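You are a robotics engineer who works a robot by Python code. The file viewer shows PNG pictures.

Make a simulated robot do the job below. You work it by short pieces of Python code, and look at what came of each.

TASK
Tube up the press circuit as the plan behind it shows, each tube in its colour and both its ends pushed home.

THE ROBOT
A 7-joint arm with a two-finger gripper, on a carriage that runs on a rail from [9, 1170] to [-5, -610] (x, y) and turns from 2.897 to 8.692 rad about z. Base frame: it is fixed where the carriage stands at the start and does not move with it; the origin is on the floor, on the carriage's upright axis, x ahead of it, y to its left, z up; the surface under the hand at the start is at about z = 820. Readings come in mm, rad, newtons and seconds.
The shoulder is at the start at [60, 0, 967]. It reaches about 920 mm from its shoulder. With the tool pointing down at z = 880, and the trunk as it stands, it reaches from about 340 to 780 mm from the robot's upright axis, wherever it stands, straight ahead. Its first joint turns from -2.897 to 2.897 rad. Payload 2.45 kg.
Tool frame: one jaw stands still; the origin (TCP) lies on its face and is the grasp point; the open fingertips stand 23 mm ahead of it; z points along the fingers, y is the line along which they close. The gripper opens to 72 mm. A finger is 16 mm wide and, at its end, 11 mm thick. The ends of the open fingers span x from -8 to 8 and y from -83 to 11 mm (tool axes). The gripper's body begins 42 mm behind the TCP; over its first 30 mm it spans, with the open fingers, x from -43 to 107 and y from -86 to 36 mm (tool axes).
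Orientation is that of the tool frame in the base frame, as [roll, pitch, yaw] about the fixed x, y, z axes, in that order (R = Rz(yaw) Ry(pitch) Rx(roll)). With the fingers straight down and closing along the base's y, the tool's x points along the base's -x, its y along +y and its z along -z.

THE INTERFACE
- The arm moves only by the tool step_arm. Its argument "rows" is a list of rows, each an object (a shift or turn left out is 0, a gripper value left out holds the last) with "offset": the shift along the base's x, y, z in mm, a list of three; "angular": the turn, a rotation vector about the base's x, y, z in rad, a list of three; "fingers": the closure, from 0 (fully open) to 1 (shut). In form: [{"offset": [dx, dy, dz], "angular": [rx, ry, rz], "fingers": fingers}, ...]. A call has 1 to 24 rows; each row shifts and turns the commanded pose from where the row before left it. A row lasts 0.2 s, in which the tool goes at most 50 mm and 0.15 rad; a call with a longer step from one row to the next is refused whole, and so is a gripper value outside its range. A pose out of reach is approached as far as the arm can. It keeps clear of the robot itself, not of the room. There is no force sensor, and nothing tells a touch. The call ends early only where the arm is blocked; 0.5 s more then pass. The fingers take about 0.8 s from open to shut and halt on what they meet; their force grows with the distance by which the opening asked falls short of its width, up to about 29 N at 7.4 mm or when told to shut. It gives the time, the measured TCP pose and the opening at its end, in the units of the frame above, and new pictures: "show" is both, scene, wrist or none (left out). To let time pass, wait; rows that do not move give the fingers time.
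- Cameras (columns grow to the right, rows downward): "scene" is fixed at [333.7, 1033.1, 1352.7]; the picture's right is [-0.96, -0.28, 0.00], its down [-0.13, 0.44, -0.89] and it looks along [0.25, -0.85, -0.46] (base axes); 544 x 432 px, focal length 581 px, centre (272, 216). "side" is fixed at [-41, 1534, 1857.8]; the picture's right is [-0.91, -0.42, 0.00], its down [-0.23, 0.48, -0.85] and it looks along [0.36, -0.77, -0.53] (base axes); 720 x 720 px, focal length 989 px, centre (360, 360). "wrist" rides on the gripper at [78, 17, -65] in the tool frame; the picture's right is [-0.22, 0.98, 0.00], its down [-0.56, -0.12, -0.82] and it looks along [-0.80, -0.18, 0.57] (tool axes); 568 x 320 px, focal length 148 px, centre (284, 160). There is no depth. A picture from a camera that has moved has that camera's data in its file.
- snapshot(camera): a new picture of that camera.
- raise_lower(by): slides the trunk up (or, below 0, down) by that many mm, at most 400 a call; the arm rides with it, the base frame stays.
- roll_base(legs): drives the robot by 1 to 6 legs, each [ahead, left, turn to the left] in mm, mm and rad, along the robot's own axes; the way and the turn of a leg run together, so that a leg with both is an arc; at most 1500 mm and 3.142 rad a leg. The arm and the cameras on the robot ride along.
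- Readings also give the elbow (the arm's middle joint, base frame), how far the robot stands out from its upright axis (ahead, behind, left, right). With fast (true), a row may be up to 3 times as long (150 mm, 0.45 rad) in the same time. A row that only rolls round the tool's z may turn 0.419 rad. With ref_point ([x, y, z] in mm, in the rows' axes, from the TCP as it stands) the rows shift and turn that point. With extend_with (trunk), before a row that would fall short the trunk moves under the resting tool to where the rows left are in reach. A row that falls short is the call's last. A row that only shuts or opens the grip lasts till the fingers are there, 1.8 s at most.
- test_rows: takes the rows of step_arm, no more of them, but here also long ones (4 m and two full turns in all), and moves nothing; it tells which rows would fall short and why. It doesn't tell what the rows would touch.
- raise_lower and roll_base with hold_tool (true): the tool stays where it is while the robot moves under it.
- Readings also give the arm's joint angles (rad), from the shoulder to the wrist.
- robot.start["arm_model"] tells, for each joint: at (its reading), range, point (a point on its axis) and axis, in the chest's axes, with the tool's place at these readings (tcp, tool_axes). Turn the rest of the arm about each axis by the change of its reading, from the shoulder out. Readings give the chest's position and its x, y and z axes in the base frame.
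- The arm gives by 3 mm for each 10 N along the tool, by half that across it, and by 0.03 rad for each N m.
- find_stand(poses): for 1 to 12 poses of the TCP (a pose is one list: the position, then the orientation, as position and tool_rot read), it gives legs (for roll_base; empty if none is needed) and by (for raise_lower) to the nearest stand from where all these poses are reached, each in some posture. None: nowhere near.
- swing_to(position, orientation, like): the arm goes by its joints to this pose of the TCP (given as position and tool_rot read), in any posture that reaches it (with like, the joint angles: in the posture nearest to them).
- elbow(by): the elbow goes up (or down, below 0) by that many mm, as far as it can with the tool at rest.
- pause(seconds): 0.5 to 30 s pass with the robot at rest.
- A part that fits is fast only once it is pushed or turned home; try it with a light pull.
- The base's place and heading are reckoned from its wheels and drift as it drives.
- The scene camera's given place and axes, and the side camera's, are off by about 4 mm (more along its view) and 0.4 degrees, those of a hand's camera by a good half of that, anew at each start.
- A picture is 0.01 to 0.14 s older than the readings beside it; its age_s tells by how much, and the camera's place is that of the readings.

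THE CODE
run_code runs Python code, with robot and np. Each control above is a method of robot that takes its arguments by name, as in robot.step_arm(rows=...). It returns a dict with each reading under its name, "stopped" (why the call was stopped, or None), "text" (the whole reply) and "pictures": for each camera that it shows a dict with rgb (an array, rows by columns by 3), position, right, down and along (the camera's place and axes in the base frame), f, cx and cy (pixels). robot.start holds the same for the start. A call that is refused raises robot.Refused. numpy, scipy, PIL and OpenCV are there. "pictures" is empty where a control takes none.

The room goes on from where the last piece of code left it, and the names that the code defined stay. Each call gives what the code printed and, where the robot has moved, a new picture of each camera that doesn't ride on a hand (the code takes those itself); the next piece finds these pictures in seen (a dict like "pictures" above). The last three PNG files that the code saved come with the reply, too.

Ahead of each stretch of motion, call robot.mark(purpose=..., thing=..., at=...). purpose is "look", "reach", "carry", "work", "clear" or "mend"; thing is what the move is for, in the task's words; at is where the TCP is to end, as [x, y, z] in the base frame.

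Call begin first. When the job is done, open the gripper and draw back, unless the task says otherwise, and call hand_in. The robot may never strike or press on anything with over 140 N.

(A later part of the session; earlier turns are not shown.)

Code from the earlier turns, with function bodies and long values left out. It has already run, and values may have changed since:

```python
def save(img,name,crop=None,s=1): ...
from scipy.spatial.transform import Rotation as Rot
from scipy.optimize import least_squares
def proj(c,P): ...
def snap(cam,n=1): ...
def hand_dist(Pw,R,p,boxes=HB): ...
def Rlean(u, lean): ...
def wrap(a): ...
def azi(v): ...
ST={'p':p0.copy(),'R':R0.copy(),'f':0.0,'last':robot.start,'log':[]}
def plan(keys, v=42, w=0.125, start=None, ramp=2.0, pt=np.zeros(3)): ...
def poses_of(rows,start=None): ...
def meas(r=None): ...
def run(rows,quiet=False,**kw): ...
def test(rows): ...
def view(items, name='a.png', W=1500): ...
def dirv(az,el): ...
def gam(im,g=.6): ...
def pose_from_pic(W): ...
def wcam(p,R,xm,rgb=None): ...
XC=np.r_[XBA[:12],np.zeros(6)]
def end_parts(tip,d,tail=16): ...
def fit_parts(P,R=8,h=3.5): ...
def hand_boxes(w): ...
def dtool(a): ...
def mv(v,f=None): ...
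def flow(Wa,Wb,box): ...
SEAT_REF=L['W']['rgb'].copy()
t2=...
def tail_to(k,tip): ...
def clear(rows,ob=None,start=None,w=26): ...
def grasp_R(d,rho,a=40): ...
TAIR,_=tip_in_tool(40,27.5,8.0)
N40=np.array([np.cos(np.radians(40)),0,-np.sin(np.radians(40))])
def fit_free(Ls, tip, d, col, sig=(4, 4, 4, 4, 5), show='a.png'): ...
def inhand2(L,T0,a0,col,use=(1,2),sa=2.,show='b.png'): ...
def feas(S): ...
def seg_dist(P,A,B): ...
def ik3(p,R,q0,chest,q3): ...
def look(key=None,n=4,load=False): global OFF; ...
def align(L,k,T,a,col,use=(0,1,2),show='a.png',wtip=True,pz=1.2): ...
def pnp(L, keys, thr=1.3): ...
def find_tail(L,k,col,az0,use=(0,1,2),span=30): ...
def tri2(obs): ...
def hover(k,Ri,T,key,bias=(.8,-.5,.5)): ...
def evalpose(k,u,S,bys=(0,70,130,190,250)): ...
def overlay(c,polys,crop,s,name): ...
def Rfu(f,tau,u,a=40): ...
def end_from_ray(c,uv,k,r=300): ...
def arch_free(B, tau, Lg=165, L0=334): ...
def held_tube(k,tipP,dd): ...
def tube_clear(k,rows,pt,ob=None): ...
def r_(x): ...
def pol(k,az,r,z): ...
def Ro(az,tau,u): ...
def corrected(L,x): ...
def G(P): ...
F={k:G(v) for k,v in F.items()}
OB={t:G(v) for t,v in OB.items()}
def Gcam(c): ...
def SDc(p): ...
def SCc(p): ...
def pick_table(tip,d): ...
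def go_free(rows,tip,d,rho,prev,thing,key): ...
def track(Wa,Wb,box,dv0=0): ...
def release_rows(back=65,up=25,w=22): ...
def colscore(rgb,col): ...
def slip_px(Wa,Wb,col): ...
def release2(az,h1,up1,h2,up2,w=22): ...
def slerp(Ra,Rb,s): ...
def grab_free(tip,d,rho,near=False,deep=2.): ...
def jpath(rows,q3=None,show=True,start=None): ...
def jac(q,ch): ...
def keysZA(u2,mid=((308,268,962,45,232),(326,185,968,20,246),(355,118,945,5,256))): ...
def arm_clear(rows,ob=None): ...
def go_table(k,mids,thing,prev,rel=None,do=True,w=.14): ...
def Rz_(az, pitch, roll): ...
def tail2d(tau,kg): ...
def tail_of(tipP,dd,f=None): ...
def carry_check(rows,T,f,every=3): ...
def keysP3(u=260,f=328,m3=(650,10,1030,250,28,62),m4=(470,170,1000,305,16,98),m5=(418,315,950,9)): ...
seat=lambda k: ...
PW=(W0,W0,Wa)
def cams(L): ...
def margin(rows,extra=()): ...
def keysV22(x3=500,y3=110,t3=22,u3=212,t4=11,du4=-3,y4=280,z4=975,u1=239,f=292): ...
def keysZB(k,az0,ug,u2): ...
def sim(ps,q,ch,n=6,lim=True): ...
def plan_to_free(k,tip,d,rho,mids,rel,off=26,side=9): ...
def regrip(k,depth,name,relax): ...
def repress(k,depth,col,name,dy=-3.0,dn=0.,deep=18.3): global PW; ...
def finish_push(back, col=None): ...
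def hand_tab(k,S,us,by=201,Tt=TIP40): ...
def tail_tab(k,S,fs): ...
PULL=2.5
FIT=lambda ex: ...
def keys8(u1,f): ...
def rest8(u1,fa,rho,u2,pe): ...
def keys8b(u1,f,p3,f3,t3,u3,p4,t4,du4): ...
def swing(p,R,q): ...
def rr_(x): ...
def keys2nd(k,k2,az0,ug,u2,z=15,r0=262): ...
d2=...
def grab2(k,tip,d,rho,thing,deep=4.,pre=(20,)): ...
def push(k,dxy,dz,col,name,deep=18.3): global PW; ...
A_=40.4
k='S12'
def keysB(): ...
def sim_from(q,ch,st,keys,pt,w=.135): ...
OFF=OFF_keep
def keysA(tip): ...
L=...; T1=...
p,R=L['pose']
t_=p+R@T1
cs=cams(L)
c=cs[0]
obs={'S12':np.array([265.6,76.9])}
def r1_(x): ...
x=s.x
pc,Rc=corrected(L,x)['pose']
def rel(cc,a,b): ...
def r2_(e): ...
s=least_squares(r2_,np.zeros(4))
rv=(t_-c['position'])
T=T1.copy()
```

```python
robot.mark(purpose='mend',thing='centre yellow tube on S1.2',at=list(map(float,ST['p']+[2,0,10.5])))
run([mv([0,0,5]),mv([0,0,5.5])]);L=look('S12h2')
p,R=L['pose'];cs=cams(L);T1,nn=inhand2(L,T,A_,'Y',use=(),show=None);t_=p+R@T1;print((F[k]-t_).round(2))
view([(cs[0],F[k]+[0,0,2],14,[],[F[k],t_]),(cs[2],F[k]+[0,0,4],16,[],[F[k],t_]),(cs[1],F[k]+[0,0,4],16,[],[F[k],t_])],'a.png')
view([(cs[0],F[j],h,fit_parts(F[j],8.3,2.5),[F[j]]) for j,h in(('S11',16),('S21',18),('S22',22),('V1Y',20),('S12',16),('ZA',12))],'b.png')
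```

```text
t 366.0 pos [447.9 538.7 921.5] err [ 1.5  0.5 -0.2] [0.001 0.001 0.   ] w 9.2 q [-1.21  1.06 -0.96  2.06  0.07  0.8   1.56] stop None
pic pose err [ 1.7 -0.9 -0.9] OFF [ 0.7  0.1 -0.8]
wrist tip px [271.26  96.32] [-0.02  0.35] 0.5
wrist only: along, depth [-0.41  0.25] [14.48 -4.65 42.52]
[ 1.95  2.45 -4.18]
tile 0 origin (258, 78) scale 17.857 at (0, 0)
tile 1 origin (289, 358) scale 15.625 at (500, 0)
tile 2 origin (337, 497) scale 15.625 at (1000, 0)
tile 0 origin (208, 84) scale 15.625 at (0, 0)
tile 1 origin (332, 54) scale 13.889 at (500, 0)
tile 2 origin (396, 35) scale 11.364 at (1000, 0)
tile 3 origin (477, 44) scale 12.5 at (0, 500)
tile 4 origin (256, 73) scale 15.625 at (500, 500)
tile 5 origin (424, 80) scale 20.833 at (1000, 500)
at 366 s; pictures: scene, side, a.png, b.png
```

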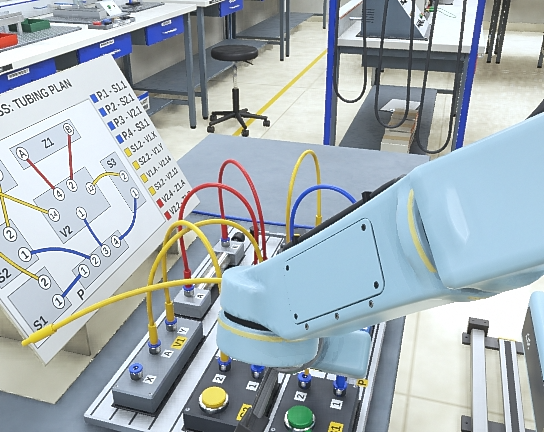

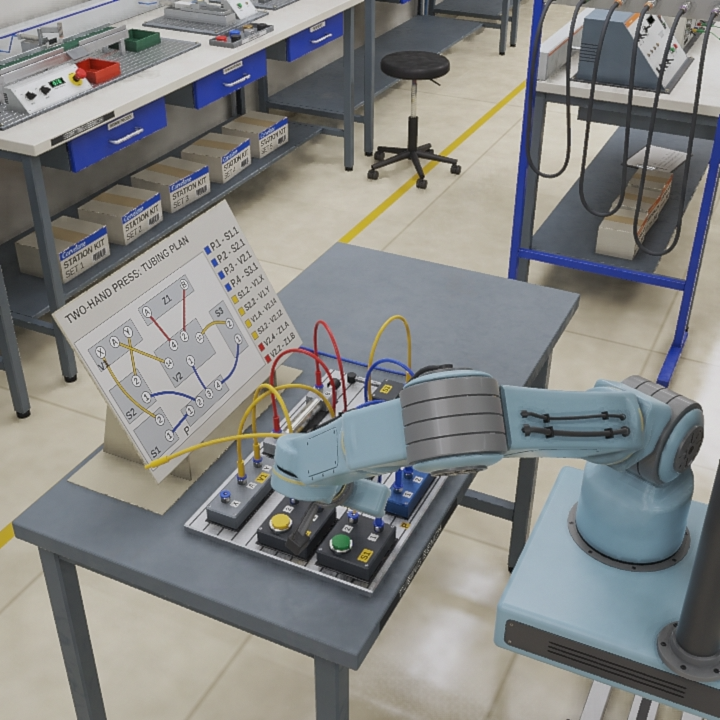

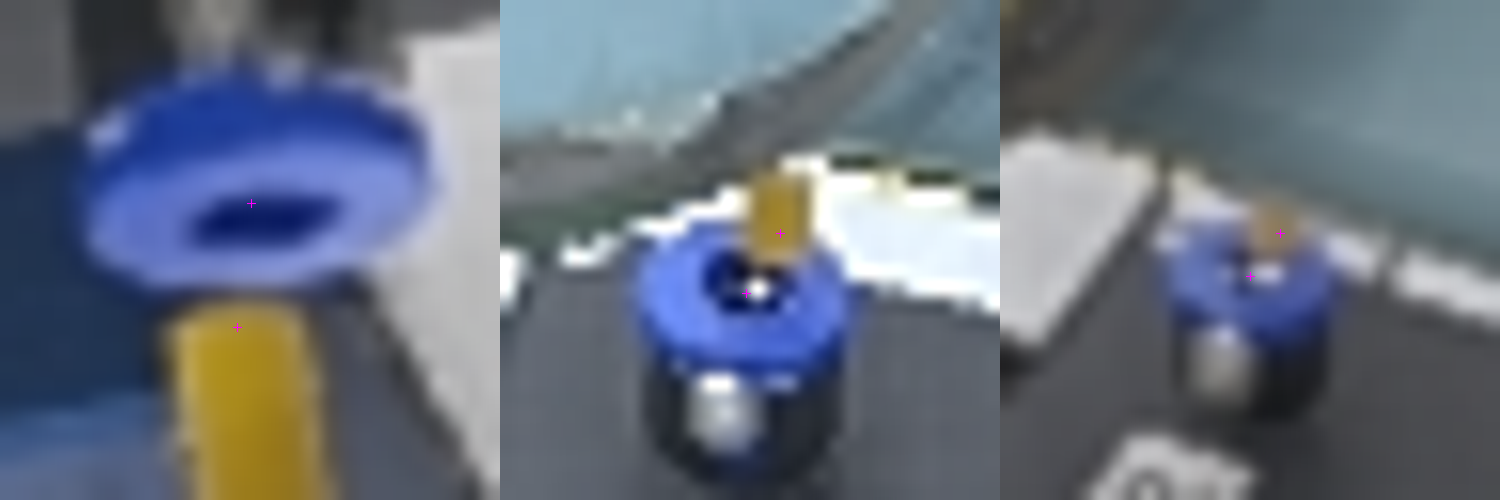

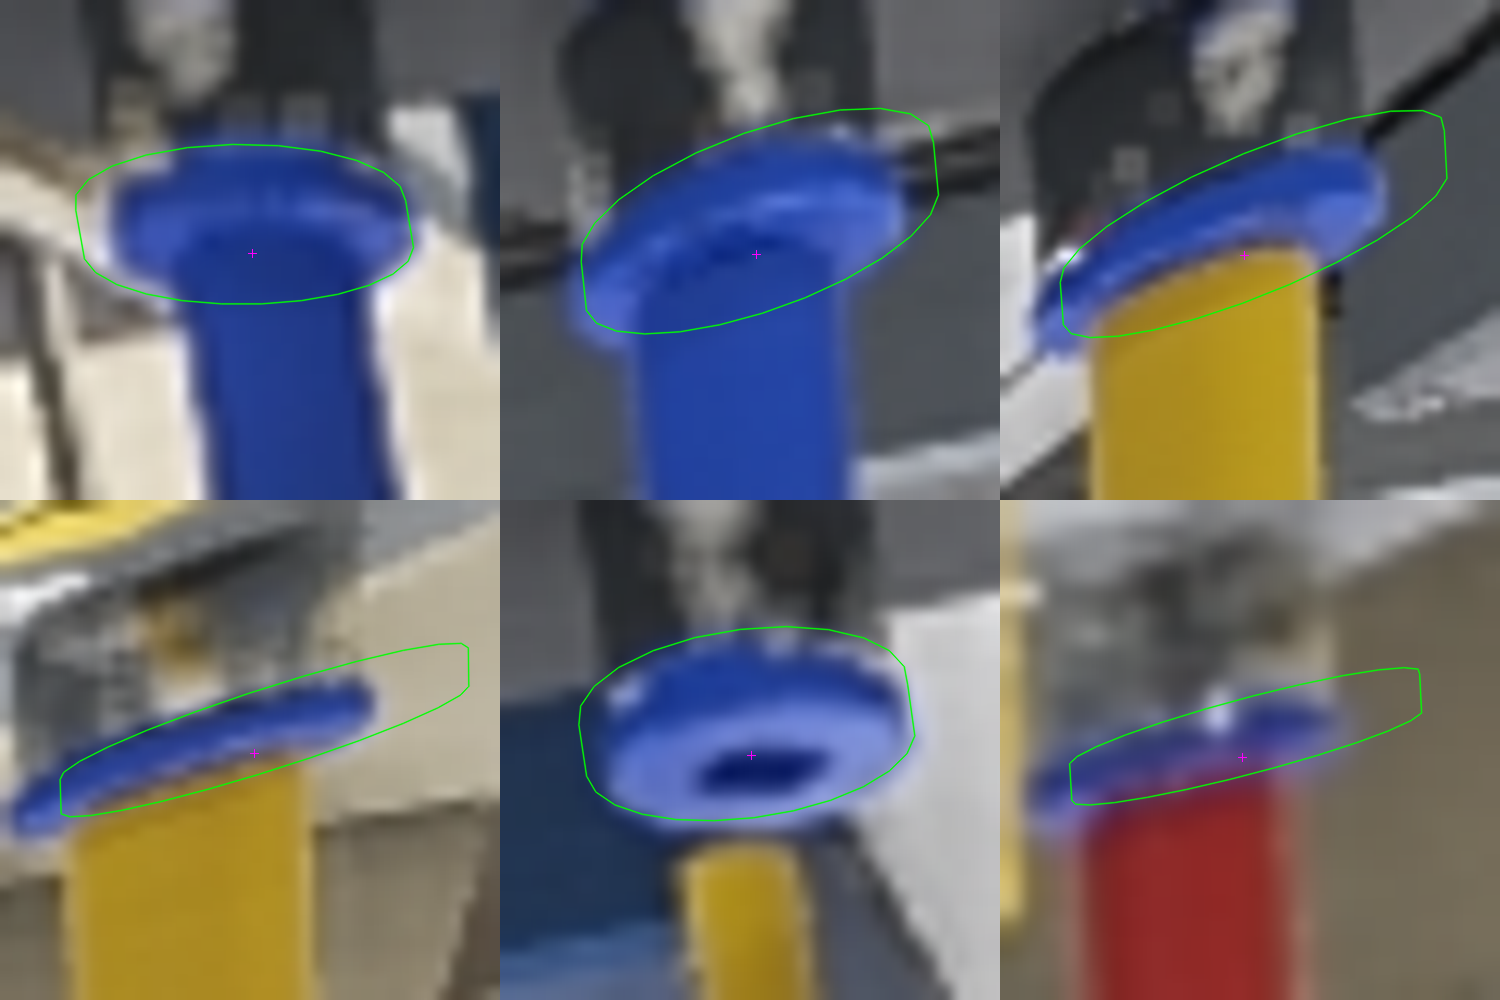

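```python
c=cs[0];obs={'S12':np.array([258+261/17.857,78+220/17.857])}
for j,dv,s in(('S11',(20,0),15.625),('S21',(-22,17),13.889),('S22',(-45,27),11.364),('V1Y',(-72,27),12.5),('ZA',(-60,20),20.833)):obs[j]=proj(c,F[j])[0]+np.array(dv)/s
s=least_squares(r1_,np.zeros(6));x=s.x;print('hand shift',x.round(3),(s.fun[:-6]*.4).round(1));pc,Rc=corrected(L,x)['pose'];print('pnp',(F[k]-pc-Rc@T1).round(2))
def r2_(e):
    cc=wcam(p+e[:3],R,XC[12:18]);rv=(t_-c['position']);t2=t_+e[:3]+rv/np.linalg.norm(rv)*e[3]
    return np.r_[(proj(cc,F[k])[0]-obs['S12'])/.3,(rel(cs[2],t2,F[k])-np.array([33,-44])/15.625)/.3,(rel(cs[1],t2,F[k])-np.array([25,-36])/15.625)/.35,e[3]/1.2,e[:3]/4]
s=least_squares(r2_,np.zeros(4));rv=(t_-c['position']);print('3 views',s.x.round(2),s.fun.round(1),(F[k]-t_-s.x[:3]-rv/np.linalg.norm(rv)*s.x[3]).round(2))
```

```text
hand shift [0.312 2.892 0.581 0.001 0.002 0.004] [-0.1 -0.3  0.1  0.2 -0.1  0.2 -0.  -0.1  0.1 -0.1  0.  -0. ]
pnp [ 1.65 -0.45 -4.76]
3 views [-0.11  1.02 -0.38 -0.07] [ 0.  -0.  -0.1 -0.4  0.1  0.6 -0.1 -0.   0.3 -0.1] [ 2.05  1.36 -3.82]
at 366 s; pictures: none, as the robot has not moved
```

```python
def push2(k,dz,col,name,deep=18.):
    # from just above the hole
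    global PW
    z0=ST['p'][2]-dz+OFF[2];W0=snap('wrist',3)
    robot.mark(purpose='work',thing='push '+name+' home',at=list(map(float,ST['p']+[0,0,-dz-10.4])))
    run([mv([0,0,-(dz+1)/2])]*2+[mv([0,0,-3])]*2)
    W=snap('wrist');dep=z0-(meas()[0][2]+pose_from_pic(W)[0][2])/2;print('depth after 7 mm:',round(dep,1))
    if dep<1.5:
        save(gam(W['rgb'])[70:155,240:310],'b.png',s=8);raise RuntimeError('did not enter')
    r=robot.step_arm(rows=[mv([0,0,-(deep-7)/4])]*4);ST['last']=r;ST['p']=ST['p']-[0,0,deep-7]
    Wa=snap('wrist',3);d1=z0-(meas()[0][2]+pose_from_pic(Wa)[0][2])/2;sp=slip_px(W0,Wa,col);print('pressed: depth',round(d1,1),'give',round(deep-d1,1),'slip px',round(sp,1),r['stopped'],r['width'])
    PW=(W0,W,Wa)
    if r['stopped']:print(r['text']);raise RuntimeError('stopped')
    if sp>3.2 or deep-d1<5:
        save(np.hstack([gam(x)[85:155,250:300] for x in(SEAT_REF,W0['rgb'],W['rgb'],Wa['rgb'])]),'b.png',s=7);raise RuntimeError('slipped or little force; still pressing')
    finish_push(deep-10.7-(sp/1.35 if sp>.8 else 0),col)
Wp=L['W'];run([mv([1.9,.9,0])]);Wq=snap('wrist',3)
dv,cc=flow(Wp,Wq,(258,76,286,93));exp=proj(wcam(p+[1.9,.9,0],R,XC[12:18]),F[k])[0]-proj(c,F[k])[0];print('collar moved',dv,'expected',exp.round(2))
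assert abs(dv[0]-exp[0])<.8
T=T1.copy();push2('S12',4.1,'Y','yellow tube in S1.2')
L=look('S12s',load=True);cs=cams(L)
view([(cs[0],np.array([272.,112]),30),(cs[1],np.array([160.,462]),30),(cs[2],np.array([38.,340]),35)],'a.png')
```

```text
t 366.7 pos [450.2 540.7 922.7] err [1.9 1.6 1. ] [0.001 0.    0.004] w 9.2 q [-1.21  1.06 -0.96  2.05  0.07  0.81  1.56] stop None
collar moved [-1.28  0.41] expected [-2.02  0.92]
t 367.8 pos [449.  540.8 913.5] err [0.7 1.7 2.9] [-0.005  0.     0.001] w 9.0 q [-1.2   1.09 -0.95  2.04  0.08  0.8   1.57] stop None
depth after 7 mm: 3.8
pressed: depth 10.4 give 7.6 slip px 0.0 None 9.2
creep px -0.1 w 9.0
t 370.3 pos [449.8 538.9 907. ] err [ 1.5 -0.2 -2.4] [ 0.007 -0.001  0.003] w 9.0 q [-1.2   1.09 -0.94  2.05  0.1   0.78  1.57] stop None
pulled: collar moved px (array([0.02, 0.18]), 0.966)
pic pose err [ 1.1 -1.5 -3.1] OFF [ 0.7  0.1 -0.8]
tile 0 origin (242, 82) scale 8.333 at (0, 0)
tile 1 origin (130, 432) scale 8.333 at (500, 0)
tile 2 origin (3, 305) scale 7.143 at (1000, 0)
at 370 s; pictures: scene, side, b.png, a.png
```

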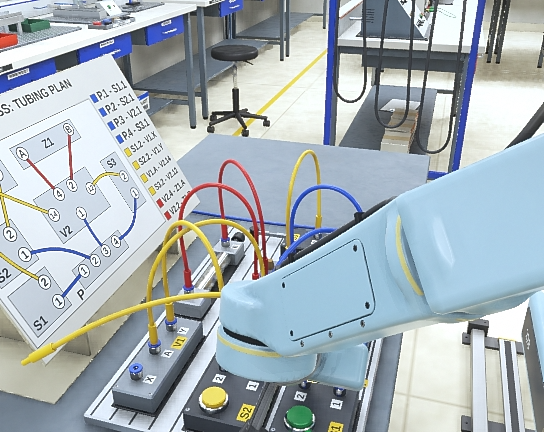

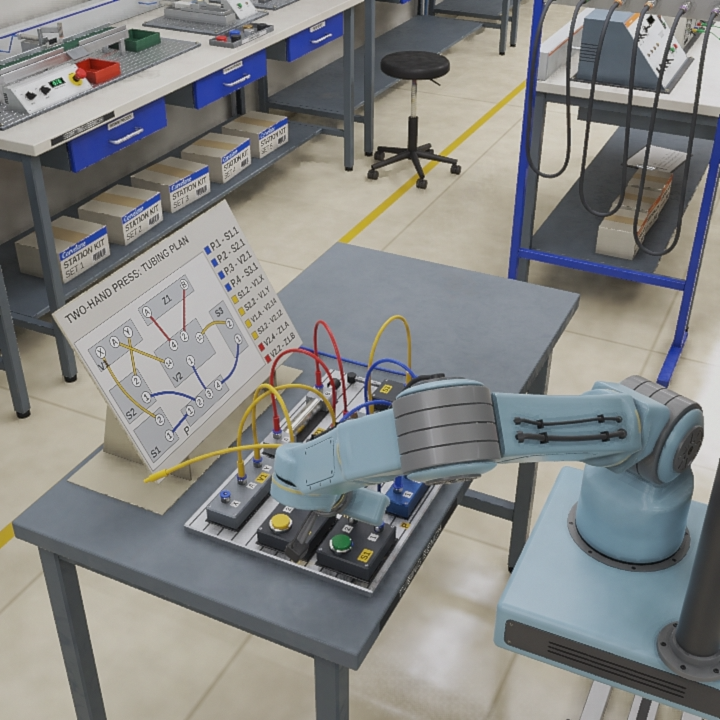

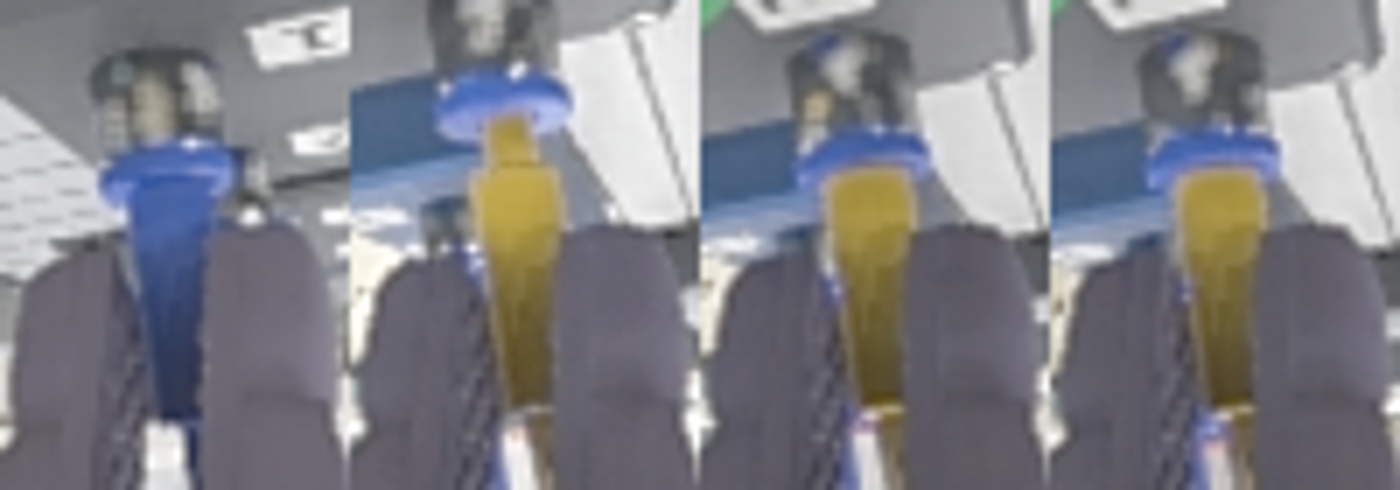

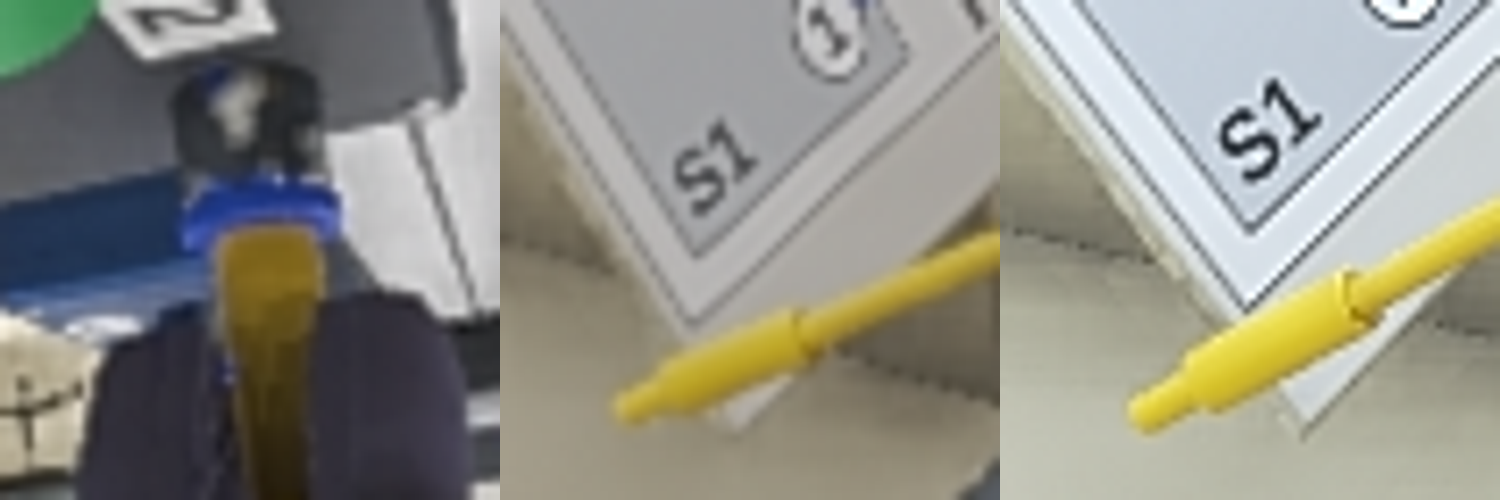

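```python
t0=tri2([(cs[1],np.array([145.0,481.3])),(cs[2],np.array([23.0,363.1]))]);r0=tri2([(cs[1],np.array([166.6,472.2])),(cs[2],np.array([52.3,346.7]))]);e=t0-F['S12'];print(azi(e),np.linalg.norm(e[:2]),np.linalg.norm(t0-r0),azi(t0-r0))
tip,d=fit_free([(L,1),(L,2)],t0,dirv(azi(e),-26),'Y',sig=(5,5,5,1.5,4));print(tip,azi(d))
OB['tail']=tail_to('S12',tip);p,R=L['pose'];print('tail-hand',hand_dist(OB['tail'][10:],R,p,hand_boxes(10)).min()-3)
def keys5(az0,ug,u2,z=15):
    g=azi(F['V1X']-F['S12']);m=lambda s:az0+wrap(g-az0)*s
    return [(pol('S12',m(.15),272,955),Ro(m(.15),42,ug+(u2-ug)*.25)),(pol('S12',m(.6),228,945),Ro(m(.6),16,ug+(u2-ug)*.65)),(pol('S12',m(.92),205,920),Ro(m(.92),4,u2)),(F['V1X']+[0,0,z]-OFF,Rlean(u2,40))]
for rho in(55,70):
    Rg=grasp_R(d,rho)
    rows,ok=plan_to_free('S12',tip,d,rho,[(np.array([500,700,985.]),slerp(ST['R'],Rg,.6))],(105,26,14,45,42),off=26)
    pe=poses_of(rows)[-1]
    for u2 in(95,110):
        rw=plan([(tip,Rg)]+keys5(azi(d),azi(d)+rho,u2,-12),pt=TAIR,start=pe+(1.,));mg,o=margin(rows+rw);p,R=poses_of(rows+rw)[-1]
        print('  rho',rho,'u2',u2,mg.round(2),o[-1].round(2),o[:,7].min().round(),'fittings',hand_dist(FIT(['V1X']),R,p,hand_boxes(10)).min().round())
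```

```text
tri [718.4 654.5 937.2] [ 0. -0.  0.  0.]
tri [678.1 652.8 967.2] [ 0. -0. -0.  0.]
25.47643118362662 303.01773734468037 50.26131027010212 2.457593917774021
end [720.3 652.6 935.1  22.3 -29. ] sd [1.24 1.28 1.38 0.94 0.46] rms 0.29
tile 0 origin (136, 457) scale 17.5 at (0, 0)
tile 1 origin (19, 335) scale 17.5 at (700, 0)
[720.33313672 652.55231421 935.05761991] 22.348095397319874
tail-hand 3.2516375024449067
14 rows; clearance {1: (15, 0), 7: (133, 13), 6: (67, 0), 2: (39, 0), 9: (185, 0), 3: (181, 0), 10: (224, 0), 8: (254, 0), 'tail': (10, 0), 'board': 85, 'zmin': 891}
forearm clearance {1: (51, 1), 7: (155, 2), 6: (83, 2), 2: (63, 2), 9: (216, 2), 3: (217, 0), 10: (259, 2), 8: (289, 2), 'tail': (32, 2)} q end [-1.1   1.19 -1.09  1.5   0.59  0.46  2.09] limit margin [1.39 0.87 1.42 0.51 2.27 1.76 0.91] elbow z min 1225.0 max step 0.12
test: every row is in reach
tail [0, 0, 2, 4, 25, 54, 83, 98, 107, 113, 114, 109, 93, 71, 49, 31, 22, 18]
  rho 55 u2 95 [1.39 0.77 1.42 0.51 2.25 1.65 0.91] [  -0.89    1.29   -0.93    1.29   -0.07    1.21    1.38 1180.22] 1180.0 fittings 37.0
  rho 55 u2 110 [1.39 0.83 1.42 0.51 2.24 1.76 0.91] [  -0.94    1.23   -0.9     1.45   -0.03    0.9     1.31 1202.83] 1203.0 fittings 34.0
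14 rows; clearance {1: (15, 0), 7: (136, 0), 6: (66, 0), 2: (38, 0), 9: (184, 0), 3: (180, 0), 10: (224, 0), 8: (254, 0), 'tail': (10, 0), 'board': 91, 'zmin': 891}
forearm clearance {1: (51, 1), 7: (155, 2), 6: (83, 2), 2: (63, 2), 9: (216, 2), 3: (217, 0), 10: (259, 2), 8: (289, 2), 'tail': (32, 2)} q end [-1.17  1.27 -1.14  1.56  0.52  0.29  2.13] limit margin [1.34 0.79 1.39 0.51 2.35 1.78 0.87] elbow z min 1197.0 max step 0.12
test: every row is in reach
tail [0, 0, 2, 4, 25, 53, 82, 97, 106, 112, 113, 109, 94, 75, 55, 36, 24, 18]
  rho 70 u2 95 [1.34 0.78 1.39 0.51 2.33 1.64 0.87] [  -0.88    1.28   -0.91    1.29   -0.09    1.21    1.4  1183.13] 1183.0 fittings 37.0
  rho 70 u2 110 [1.34 0.79 1.39 0.51 2.34 1.78 0.87] [  -0.93    1.22   -0.88    1.45   -0.06    0.9     1.34 1206.51] 1197.0 fittings 34.0
at 370 s; pictures: scene, side, a.png
```

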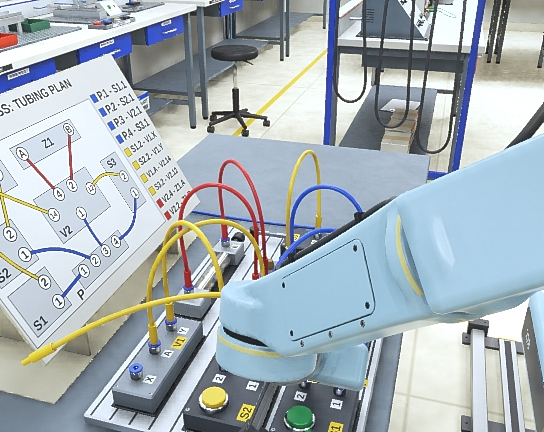

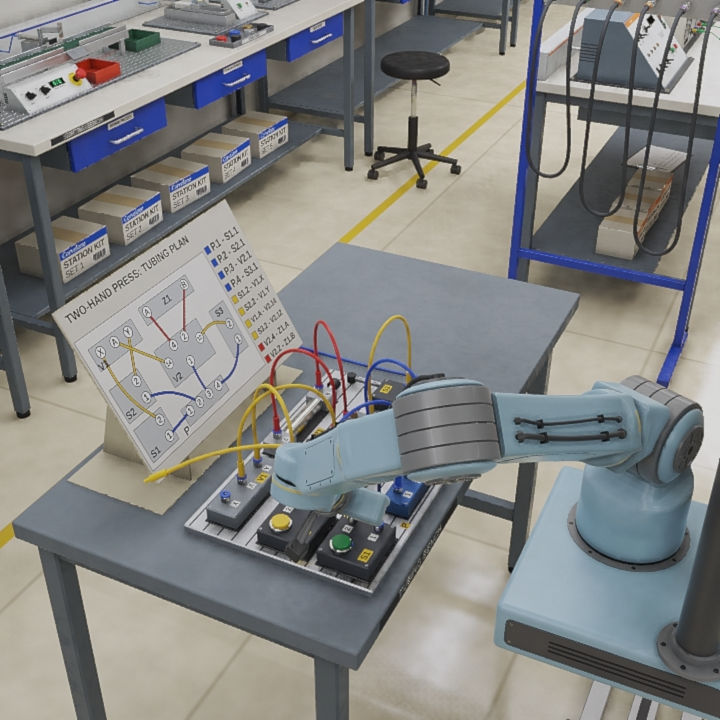

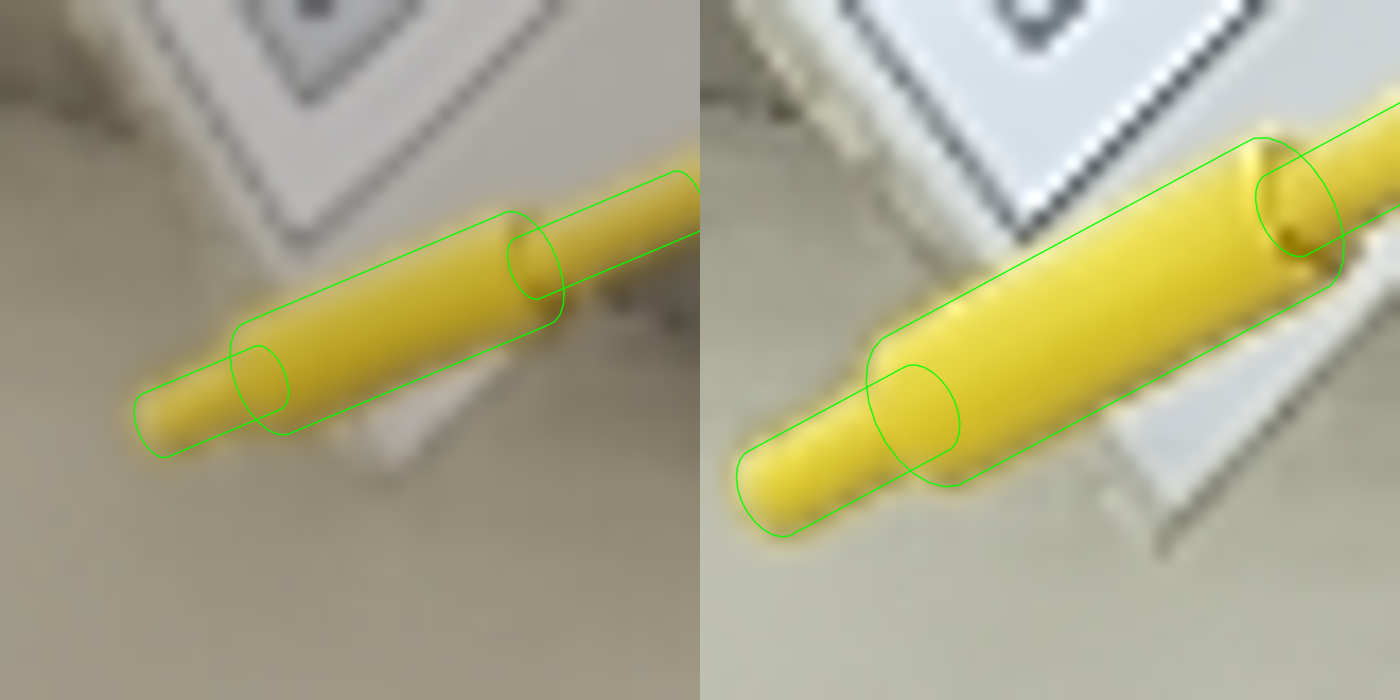

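```python
import inspect
print(ST['p'], OFF, PULL, tip, d, azi(d))
```

```text
[448.34900282 539.12621489 909.43257314] [ 0.69749654  0.12524685 -0.78659152] 2.5 [720.33313672 652.55231421 935.05761991] [ 0.80886566  0.33253345 -0.48493077] 22.348095397319874
at 370 s; pictures: none, as the robot has not moved
```

```python
rho=60;Rg=grasp_R(d,rho)
rows,ok=plan_to_free('S12',tip,d,rho,[(np.array([500,700,985.]),slerp(ST['R'],Rg,.6))],(105,26,14,45,42),off=26)
print(ok)
if ok:
    L=go_free(rows,tip,d,rho,'yellow tube end in S1.2','free end of the yellow tube from S1.2','f5')
```

```text
14 rows; clearance {1: (15, 0), 7: (136, 0), 6: (67, 0), 2: (39, 0), 9: (185, 0), 3: (180, 0), 10: (224, 0), 8: (254, 0), 'tail': (10, 0), 'board': 87, 'zmin': 891}
forearm clearance {1: (51, 1), 7: (155, 2), 6: (83, 2), 2: (63, 2), 9: (216, 2), 3: (217, 0), 10: (259, 2), 8: (289, 2), 'tail': (32, 2)} q end [-1.12  1.21 -1.11  1.52  0.56  0.4   2.1 ] limit margin [1.37 0.85 1.41 0.51 2.3  1.77 0.9 ] elbow z min 1217.0 max step 0.12
test: every row is in reach
tail [0, 0, 2, 4, 25, 54, 82, 98, 107, 112, 114, 109, 93, 72, 51, 33, 23, 18]
True
t 375.0 pos [691.2 670.3 983.9] err [-0.1  0.6  1.1] [-0.003 -0.003  0.003] w 26.1 q [-1.11  1.21 -1.1   1.51  0.54  0.4   2.12] stop None
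pic pose err [1.6 1.1 1.3] OFF [ 0.9  0.2 -0.5]
tile 0 origin (226, 84) scale 5.556 at (0, 0)
tile 1 origin (131, 452) scale 10.0 at (500, 0)
tile 2 origin (14, 330) scale 10.0 at (1000, 0)
at 375 s; pictures: scene, side, a.png
```

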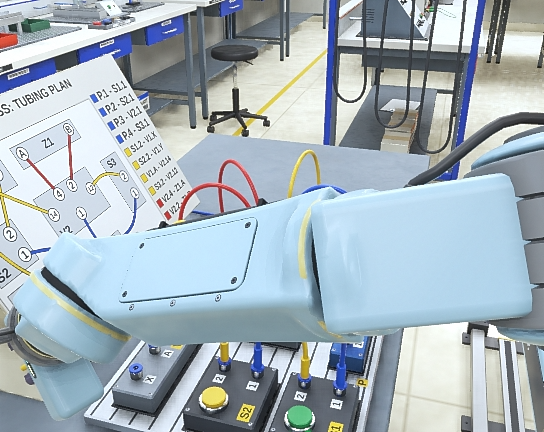

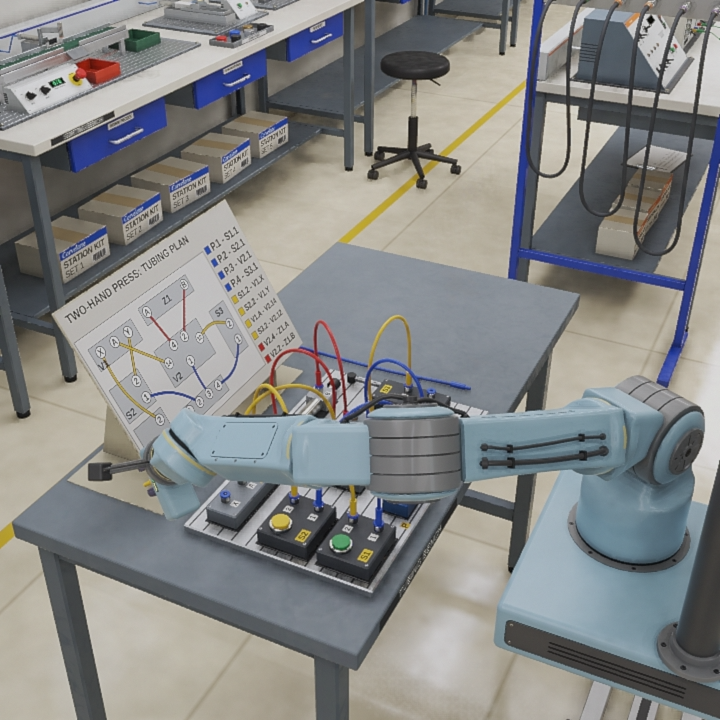

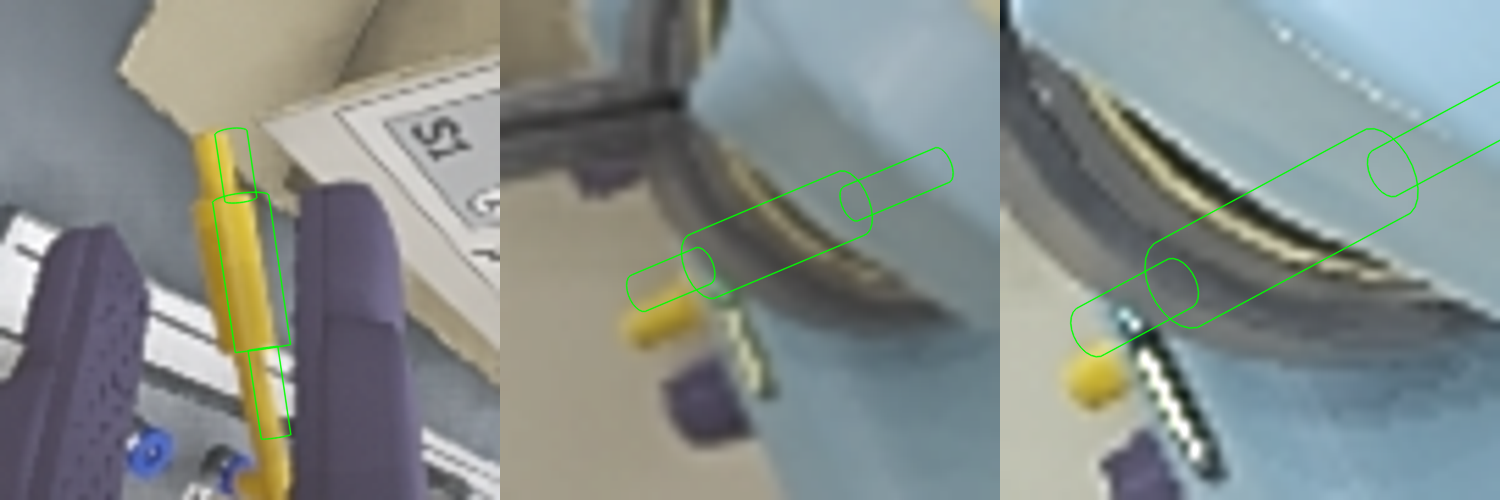

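```python
cs=cams(L)
def tile_px(o,s,xy,at=0):return np.array(o)+(np.array(xy)-[at,0])/s
uv=[tile_px((226,84),5.556,(212,134)),tile_px((131,452),10,(630,334),500),tile_px((14,330),10,(1088,384),1000)]
print(uv,[proj(c,tip)[0] for c in cs])
s=least_squares(lambda x:np.concatenate([proj(c,x)[0]-u for c,u in zip(cs,uv)]),tip);print(s.x,s.fun.round(2))
t2,d2=fit_free([(L,0),(L,1),(L,2)],s.x,d,'Y',sig=(3,3,3,.4,3));print(t2,d2,azi(d2),np.degrees(np.arcsin(d2[2])),azi(t2-F['S12']))
```

```text
[array([264.15694744, 108.11807055]), array([144. , 485.4]), array([ 22.8, 368.4])] [array([267.58924171, 107.96914113]), array([144.88264792, 481.30146591]), array([ 23.04979065, 363.14464993])]
[718.36554812 656.16964234 932.68377969] [-1.38 -0.77  0.69 -1.02  0.05 -0.89]
Traceback (most recent call last):
  File "code195", line 6, in <module>
    t2,d2=fit_free([(L,0),(L,1),(L,2)],s.x,d,'Y',sig=(3,3,3,.4,3));print(t2,d2,azi(d2),np.degrees(np.arcsin(d2[2])),azi(t2-F['S12']))
          ~~~~~~~~^^^^^^^^^^^^^^^^^^^^^^^^^^^^^^^^^^^^^^^^^^^^^^^^
  File "code33", line 4, in fit_free
    tip,d=fit_end(cc,tip,d,col,sig=sig,valid=lambda i,c,UV:ocs[i](i,c,UV))
          ~~~~~~~^^^^^^^^^^^^^^^^^^^^^^^^^^^^^^^^^^^^^^^^^^^^^^^^^^^^^^^^^
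  File "code11", line 100, in fit_end
    x,sd_,rms=fit_model(cams,lambda x,i:end_parts(x[:3],dirv(x[3],x[4])),np.r_[tip,azi(d),np.degrees(np.arcsin(d[2]))],sig,col,valid,**kw)
              ~~~~~~~~~^^^^^^^^^^^^^^^^^^^^^^^^^^^^^^^^^^^^^^^^^^^^^^^^^^^^^^^^^^^^^^^^^^^^^^^^^^^^^^^^^^^^^^^^^^^^^^^^^^^^^^^^^^^^^^^^^^^
  File "code11", line 91, in fit_model
    fg=np.percentile(m,85);bg=np.percentile(m,30)
IndexError: index -1 is out of bounds for axis 0 with size 0
at 375 s; pictures: none, as the robot has not moved
```

```python
t1=s.x
t2,d2=fit_free([(L,0)],t1,d,'Y',sig=(1.0,1.0,1.0,1.5,2),show=None);print(t2,d2,azi(d2),np.degrees(np.arcsin(d2[2])),azi(t2-F['S12']))
view([(c,t2-20*d2,h,end_parts(t2,d2)) for c,h in zip(cs,(40,22,22))])
p,R=L['pose'];print('tip in tool',R.T@(t2-p),R.T@(t1-p),'dir',R.T@d2,dtool(40))
```

```text
end [718.4 654.  932.6  22.6 -30.8] sd [0.12 0.6  0.57 1.17 1.02] rms 0.41
[718.44121695 654.02759449 932.55381503] [ 0.79294196  0.32956914 -0.51247168] 22.569154284933486 -30.828608076450156 25.39454865253982
tile 0 origin (228, 89) scale 6.25 at (0, 0)
tile 1 origin (134, 457) scale 11.364 at (500, 0)
tile 2 origin (17, 336) scale 11.364 at (1000, 0)
tip in tool [ -4.19023333 -18.33882401  56.23026101] [ -2.29428106 -18.92692562  55.4114283 ] dir [ 0.63122106 -0.02928066  0.77505007] [0.64278761 0.         0.76604444]
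at 375 s; pictures: a.png
```

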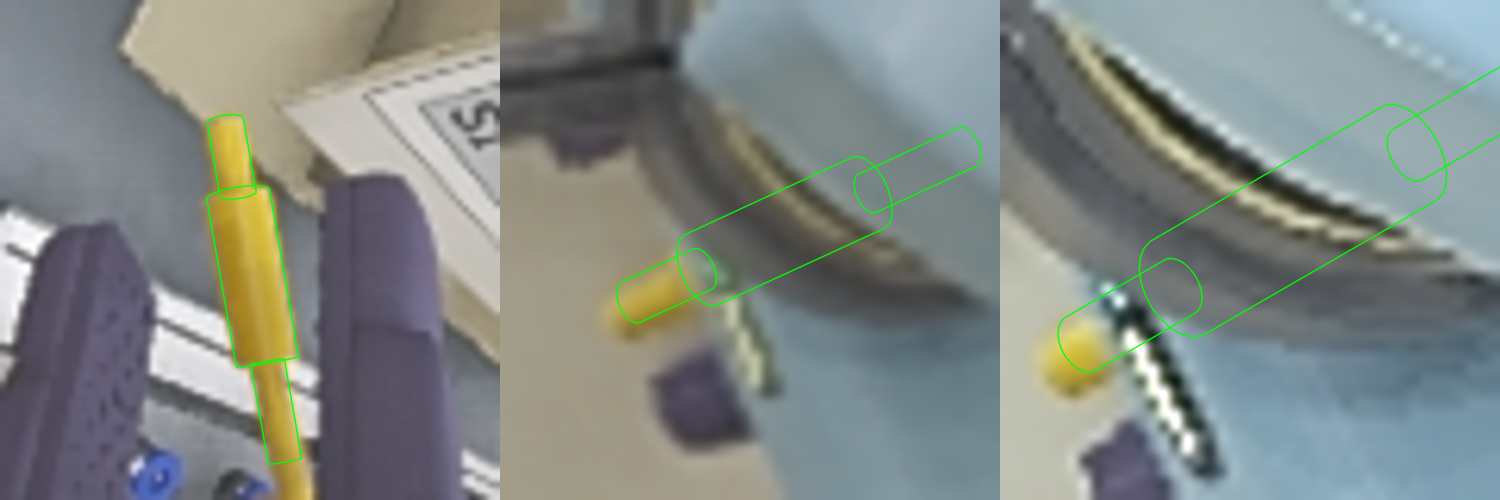

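```python
tip,d=t2,dirv(23.5,-30.3);print(d)
Rg=grab2('S12',tip,d,rho,'free end of the yellow tube from S1.2')
L=look('g5',n=3)
T1,nn=inhand2(L,TAIR+3*N40,40,'Y',use=())
for u2 in(90,100,110):
    rr=plan(keys5(azi(d),azi(d)+rho,u2),pt=T1,ramp=2.3);print(u2);clear(rr,w=10);arm_clear(rr)
```

```text
[ 0.79178559  0.34427817 -0.50452762]
3 rows; clearance {1: (191, 2), 7: (107, 2), 6: (125, 2), 2: (149, 2), 9: (223, 2), 3: (299, 2), 10: (305, 2), 8: (350, 2), 'tail': (5, 2), 'board': 68, 'zmin': 919}
t 376.8 pos [690.2 646.5 962.5] err [1.7 0.2 0.9] [-0.003 -0.002  0.005] w 8.6 q [-1.06  1.18 -1.02  1.58  0.57  0.28  2.07] stop None
pic pose err [ 3.3 -0.3  1.7] OFF [ 1.2  0.3 -0.3]
wrist tip px [269.08  95.69] [-0.65 -0.33] 0.26
wrist only: along, depth [-0.31  2.05] [19.48 -4.35 35.44]
tile 0 origin (245, 92) scale 12.5 at (0, 0)
90
11 rows; clearance {1: (165, 10), 7: (32, 10), 6: (59, 10), 2: (86, 10), 9: (159, 10), 3: (234, 10), 10: (234, 10), 8: (280, 10), 'board': 69, 'zmin': 906}
forearm clearance {1: (198, 0), 7: (96, 10), 6: (110, 9), 2: (155, 10), 9: (211, 10), 3: (284, 10), 10: (291, 10), 8: (336, 10)} q end [-0.86  1.26 -0.94  1.25 -0.13  1.33  1.39] limit margin [1.79 0.8  1.5  0.99 2.31 1.53 0.94] elbow z min 1194.0 max step 0.15
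100
12 rows; clearance {1: (159, 11), 7: (31, 11), 6: (45, 11), 2: (75, 11), 9: (159, 11), 3: (224, 11), 10: (232, 11), 8: (278, 11), 'board': 68, 'zmin': 906}
forearm clearance {1: (198, 0), 7: (95, 11), 6: (103, 10), 2: (145, 11), 9: (211, 11), 3: (278, 11), 10: (287, 11), 8: (331, 11)} q end [-0.9   1.22 -0.92  1.36 -0.1   1.13  1.35] limit margin [1.79 0.84 1.5  0.99 2.31 1.73 0.94] elbow z min 1208.0 max step 0.13
110
12 rows; clearance {1: (153, 11), 7: (29, 11), 6: (31, 11), 2: (67, 11), 9: (156, 11), 3: (209, 11), 10: (227, 11), 8: (267, 11), 'board': 68, 'zmin': 906}
forearm clearance {1: (193, 11), 7: (93, 11), 6: (94, 11), 2: (134, 11), 9: (210, 11), 3: (270, 11), 10: (281, 11), 8: (325, 11)} q end [-0.94  1.18 -0.9   1.46 -0.08  0.92  1.3 ] limit margin [1.79 0.88 1.49 0.99 2.31 1.94 0.94] elbow z min 1223.0 max step 0.11
at 377 s; pictures: scene, side, b.png
```

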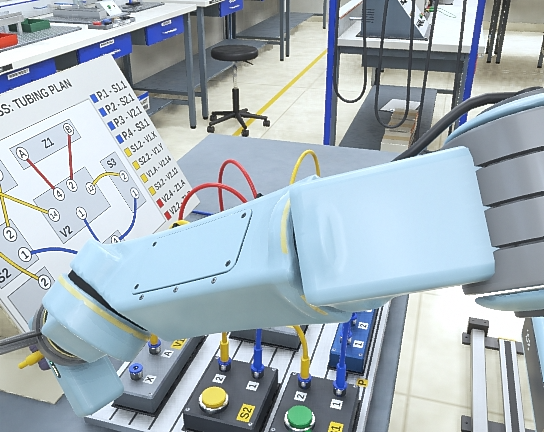

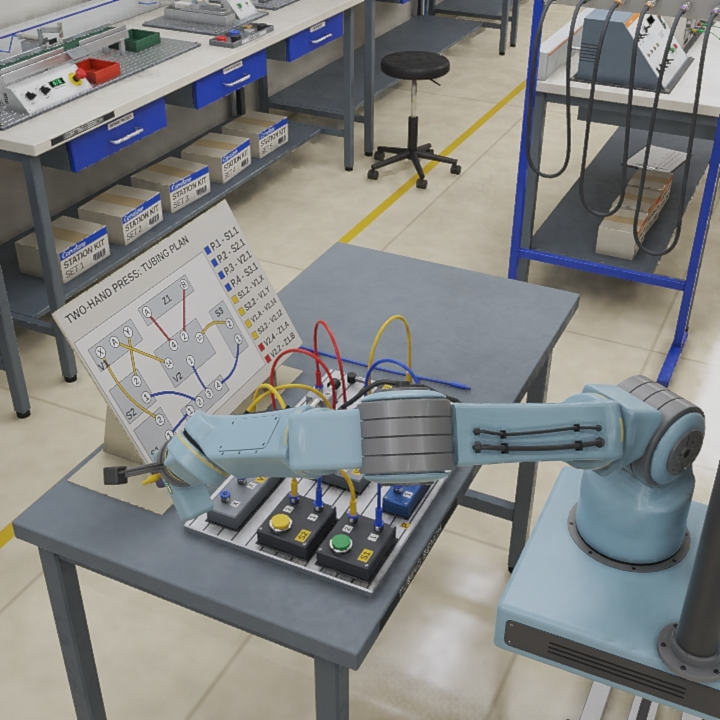

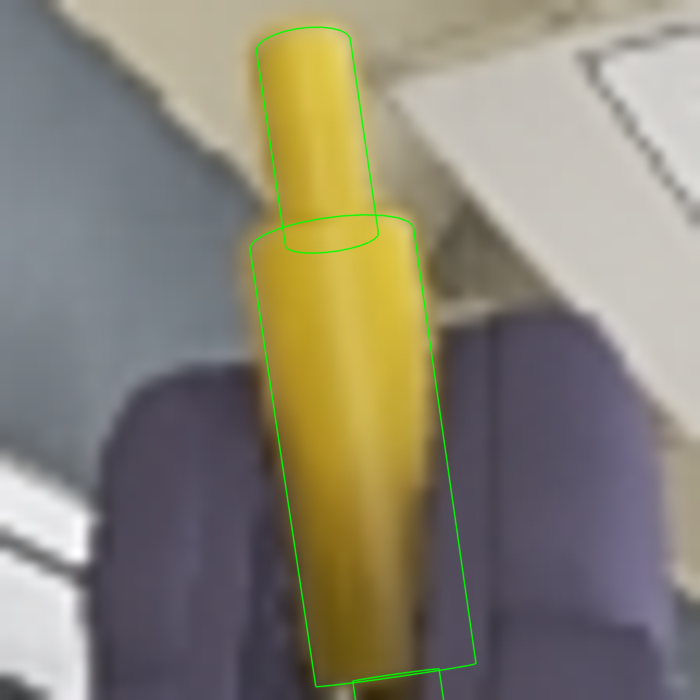

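```python
u2=95
rr=plan(keys5(azi(d),azi(d)+rho,u2),pt=T1,ramp=2.3);print(test(rr))
robot.mark(purpose='carry',thing='yellow tube end to V1.X',at=list(map(float,poses_of(rr)[-1][0])))
run(rr)
L=look('h5',n=4)
T2,nn=inhand2(L,T1,40,'Y',use=(1,2))
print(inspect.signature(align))
```

```text
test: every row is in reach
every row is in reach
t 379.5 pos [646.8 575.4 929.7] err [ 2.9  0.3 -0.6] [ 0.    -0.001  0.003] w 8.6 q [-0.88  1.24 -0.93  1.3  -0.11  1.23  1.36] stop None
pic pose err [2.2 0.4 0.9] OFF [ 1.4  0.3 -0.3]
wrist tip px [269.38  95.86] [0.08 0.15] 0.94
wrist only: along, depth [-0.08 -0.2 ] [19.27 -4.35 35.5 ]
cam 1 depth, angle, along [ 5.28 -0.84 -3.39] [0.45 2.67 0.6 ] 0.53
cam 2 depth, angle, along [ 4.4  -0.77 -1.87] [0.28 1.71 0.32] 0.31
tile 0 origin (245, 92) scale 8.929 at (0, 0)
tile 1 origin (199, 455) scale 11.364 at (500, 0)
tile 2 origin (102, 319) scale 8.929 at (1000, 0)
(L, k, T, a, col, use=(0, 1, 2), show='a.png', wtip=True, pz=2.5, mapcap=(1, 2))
at 380 s; pictures: scene, side, b.png
```

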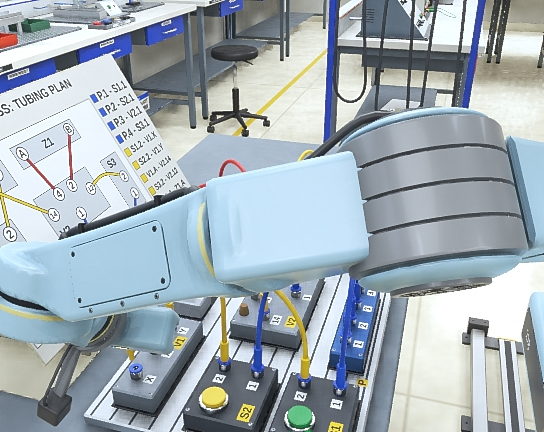

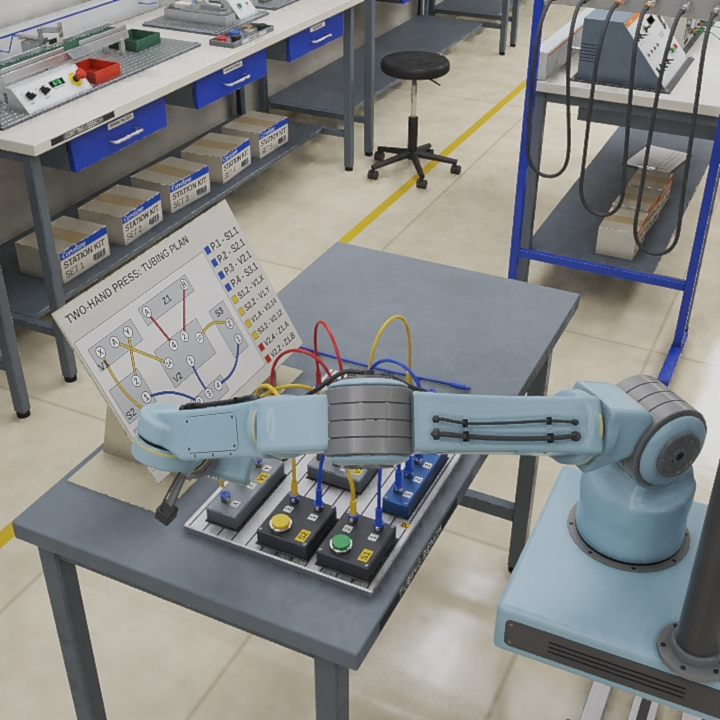

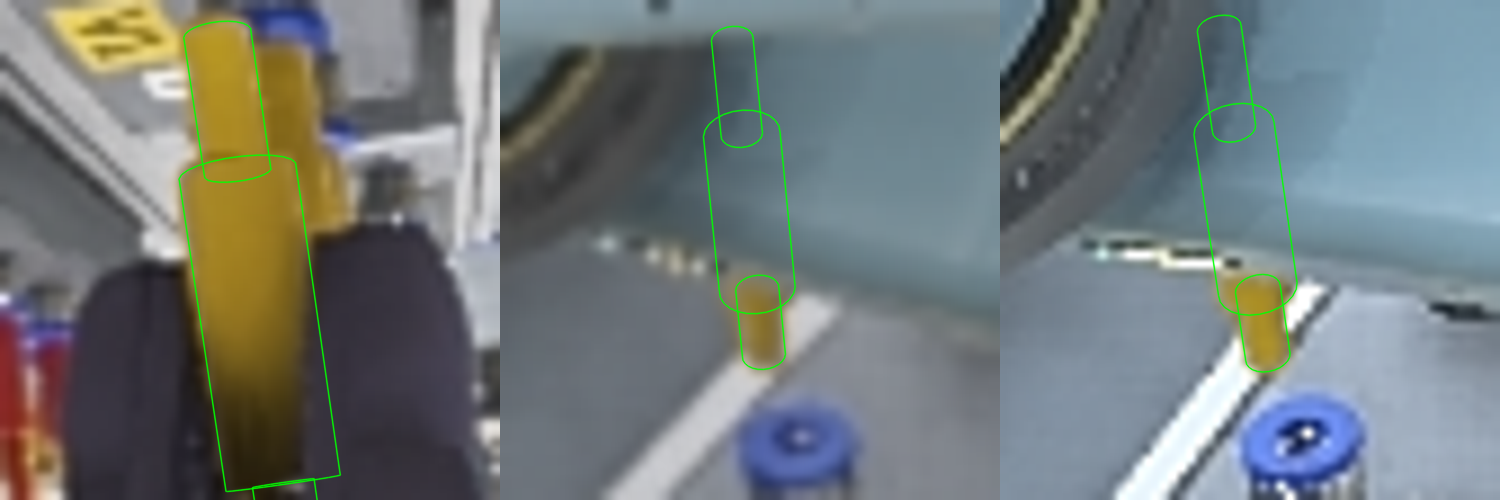

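```python
out=align(L,'V1X',T2,40,'Y',use=(0,1,2));print(out)
print(L['pose'][0]-ST['p'], F['V1X'])
```

```text
cam 0 cap shift [0.89 1.26] 0.9 tip shift [0.15 0.15] [0.06 0.13] 0.99
cam 1 cap shift [0. 0.] 0.0 tip shift [-2.88  0.09] [0.18 0.34] 0.42
cam 2 cap shift [0. 0.] 0.0 tip shift [-2.05  1.44] [0.12 0.22] 0.27
correction [-0.14 -3.74 -0.91] sd [0.18 0.4  0.38] res [ 1.   0.8 -1.6 -1.8  0.1 -0.4] tip->hole [ -1.    -3.65 -16.27]
tile 0 origin (237, 56) scale 8.333 at (0, 0)
tile 1 origin (205, 470) scale 12.5 at (500, 0)
tile 2 origin (109, 337) scale 9.615 at (1000, 0)
[ -1.002048    -3.64862535 -16.27383224]
[ 1.99124469  0.35149617 -0.05403703] [641.45575384 567.13221656 875.25925166]
at 380 s; pictures: a.png
```

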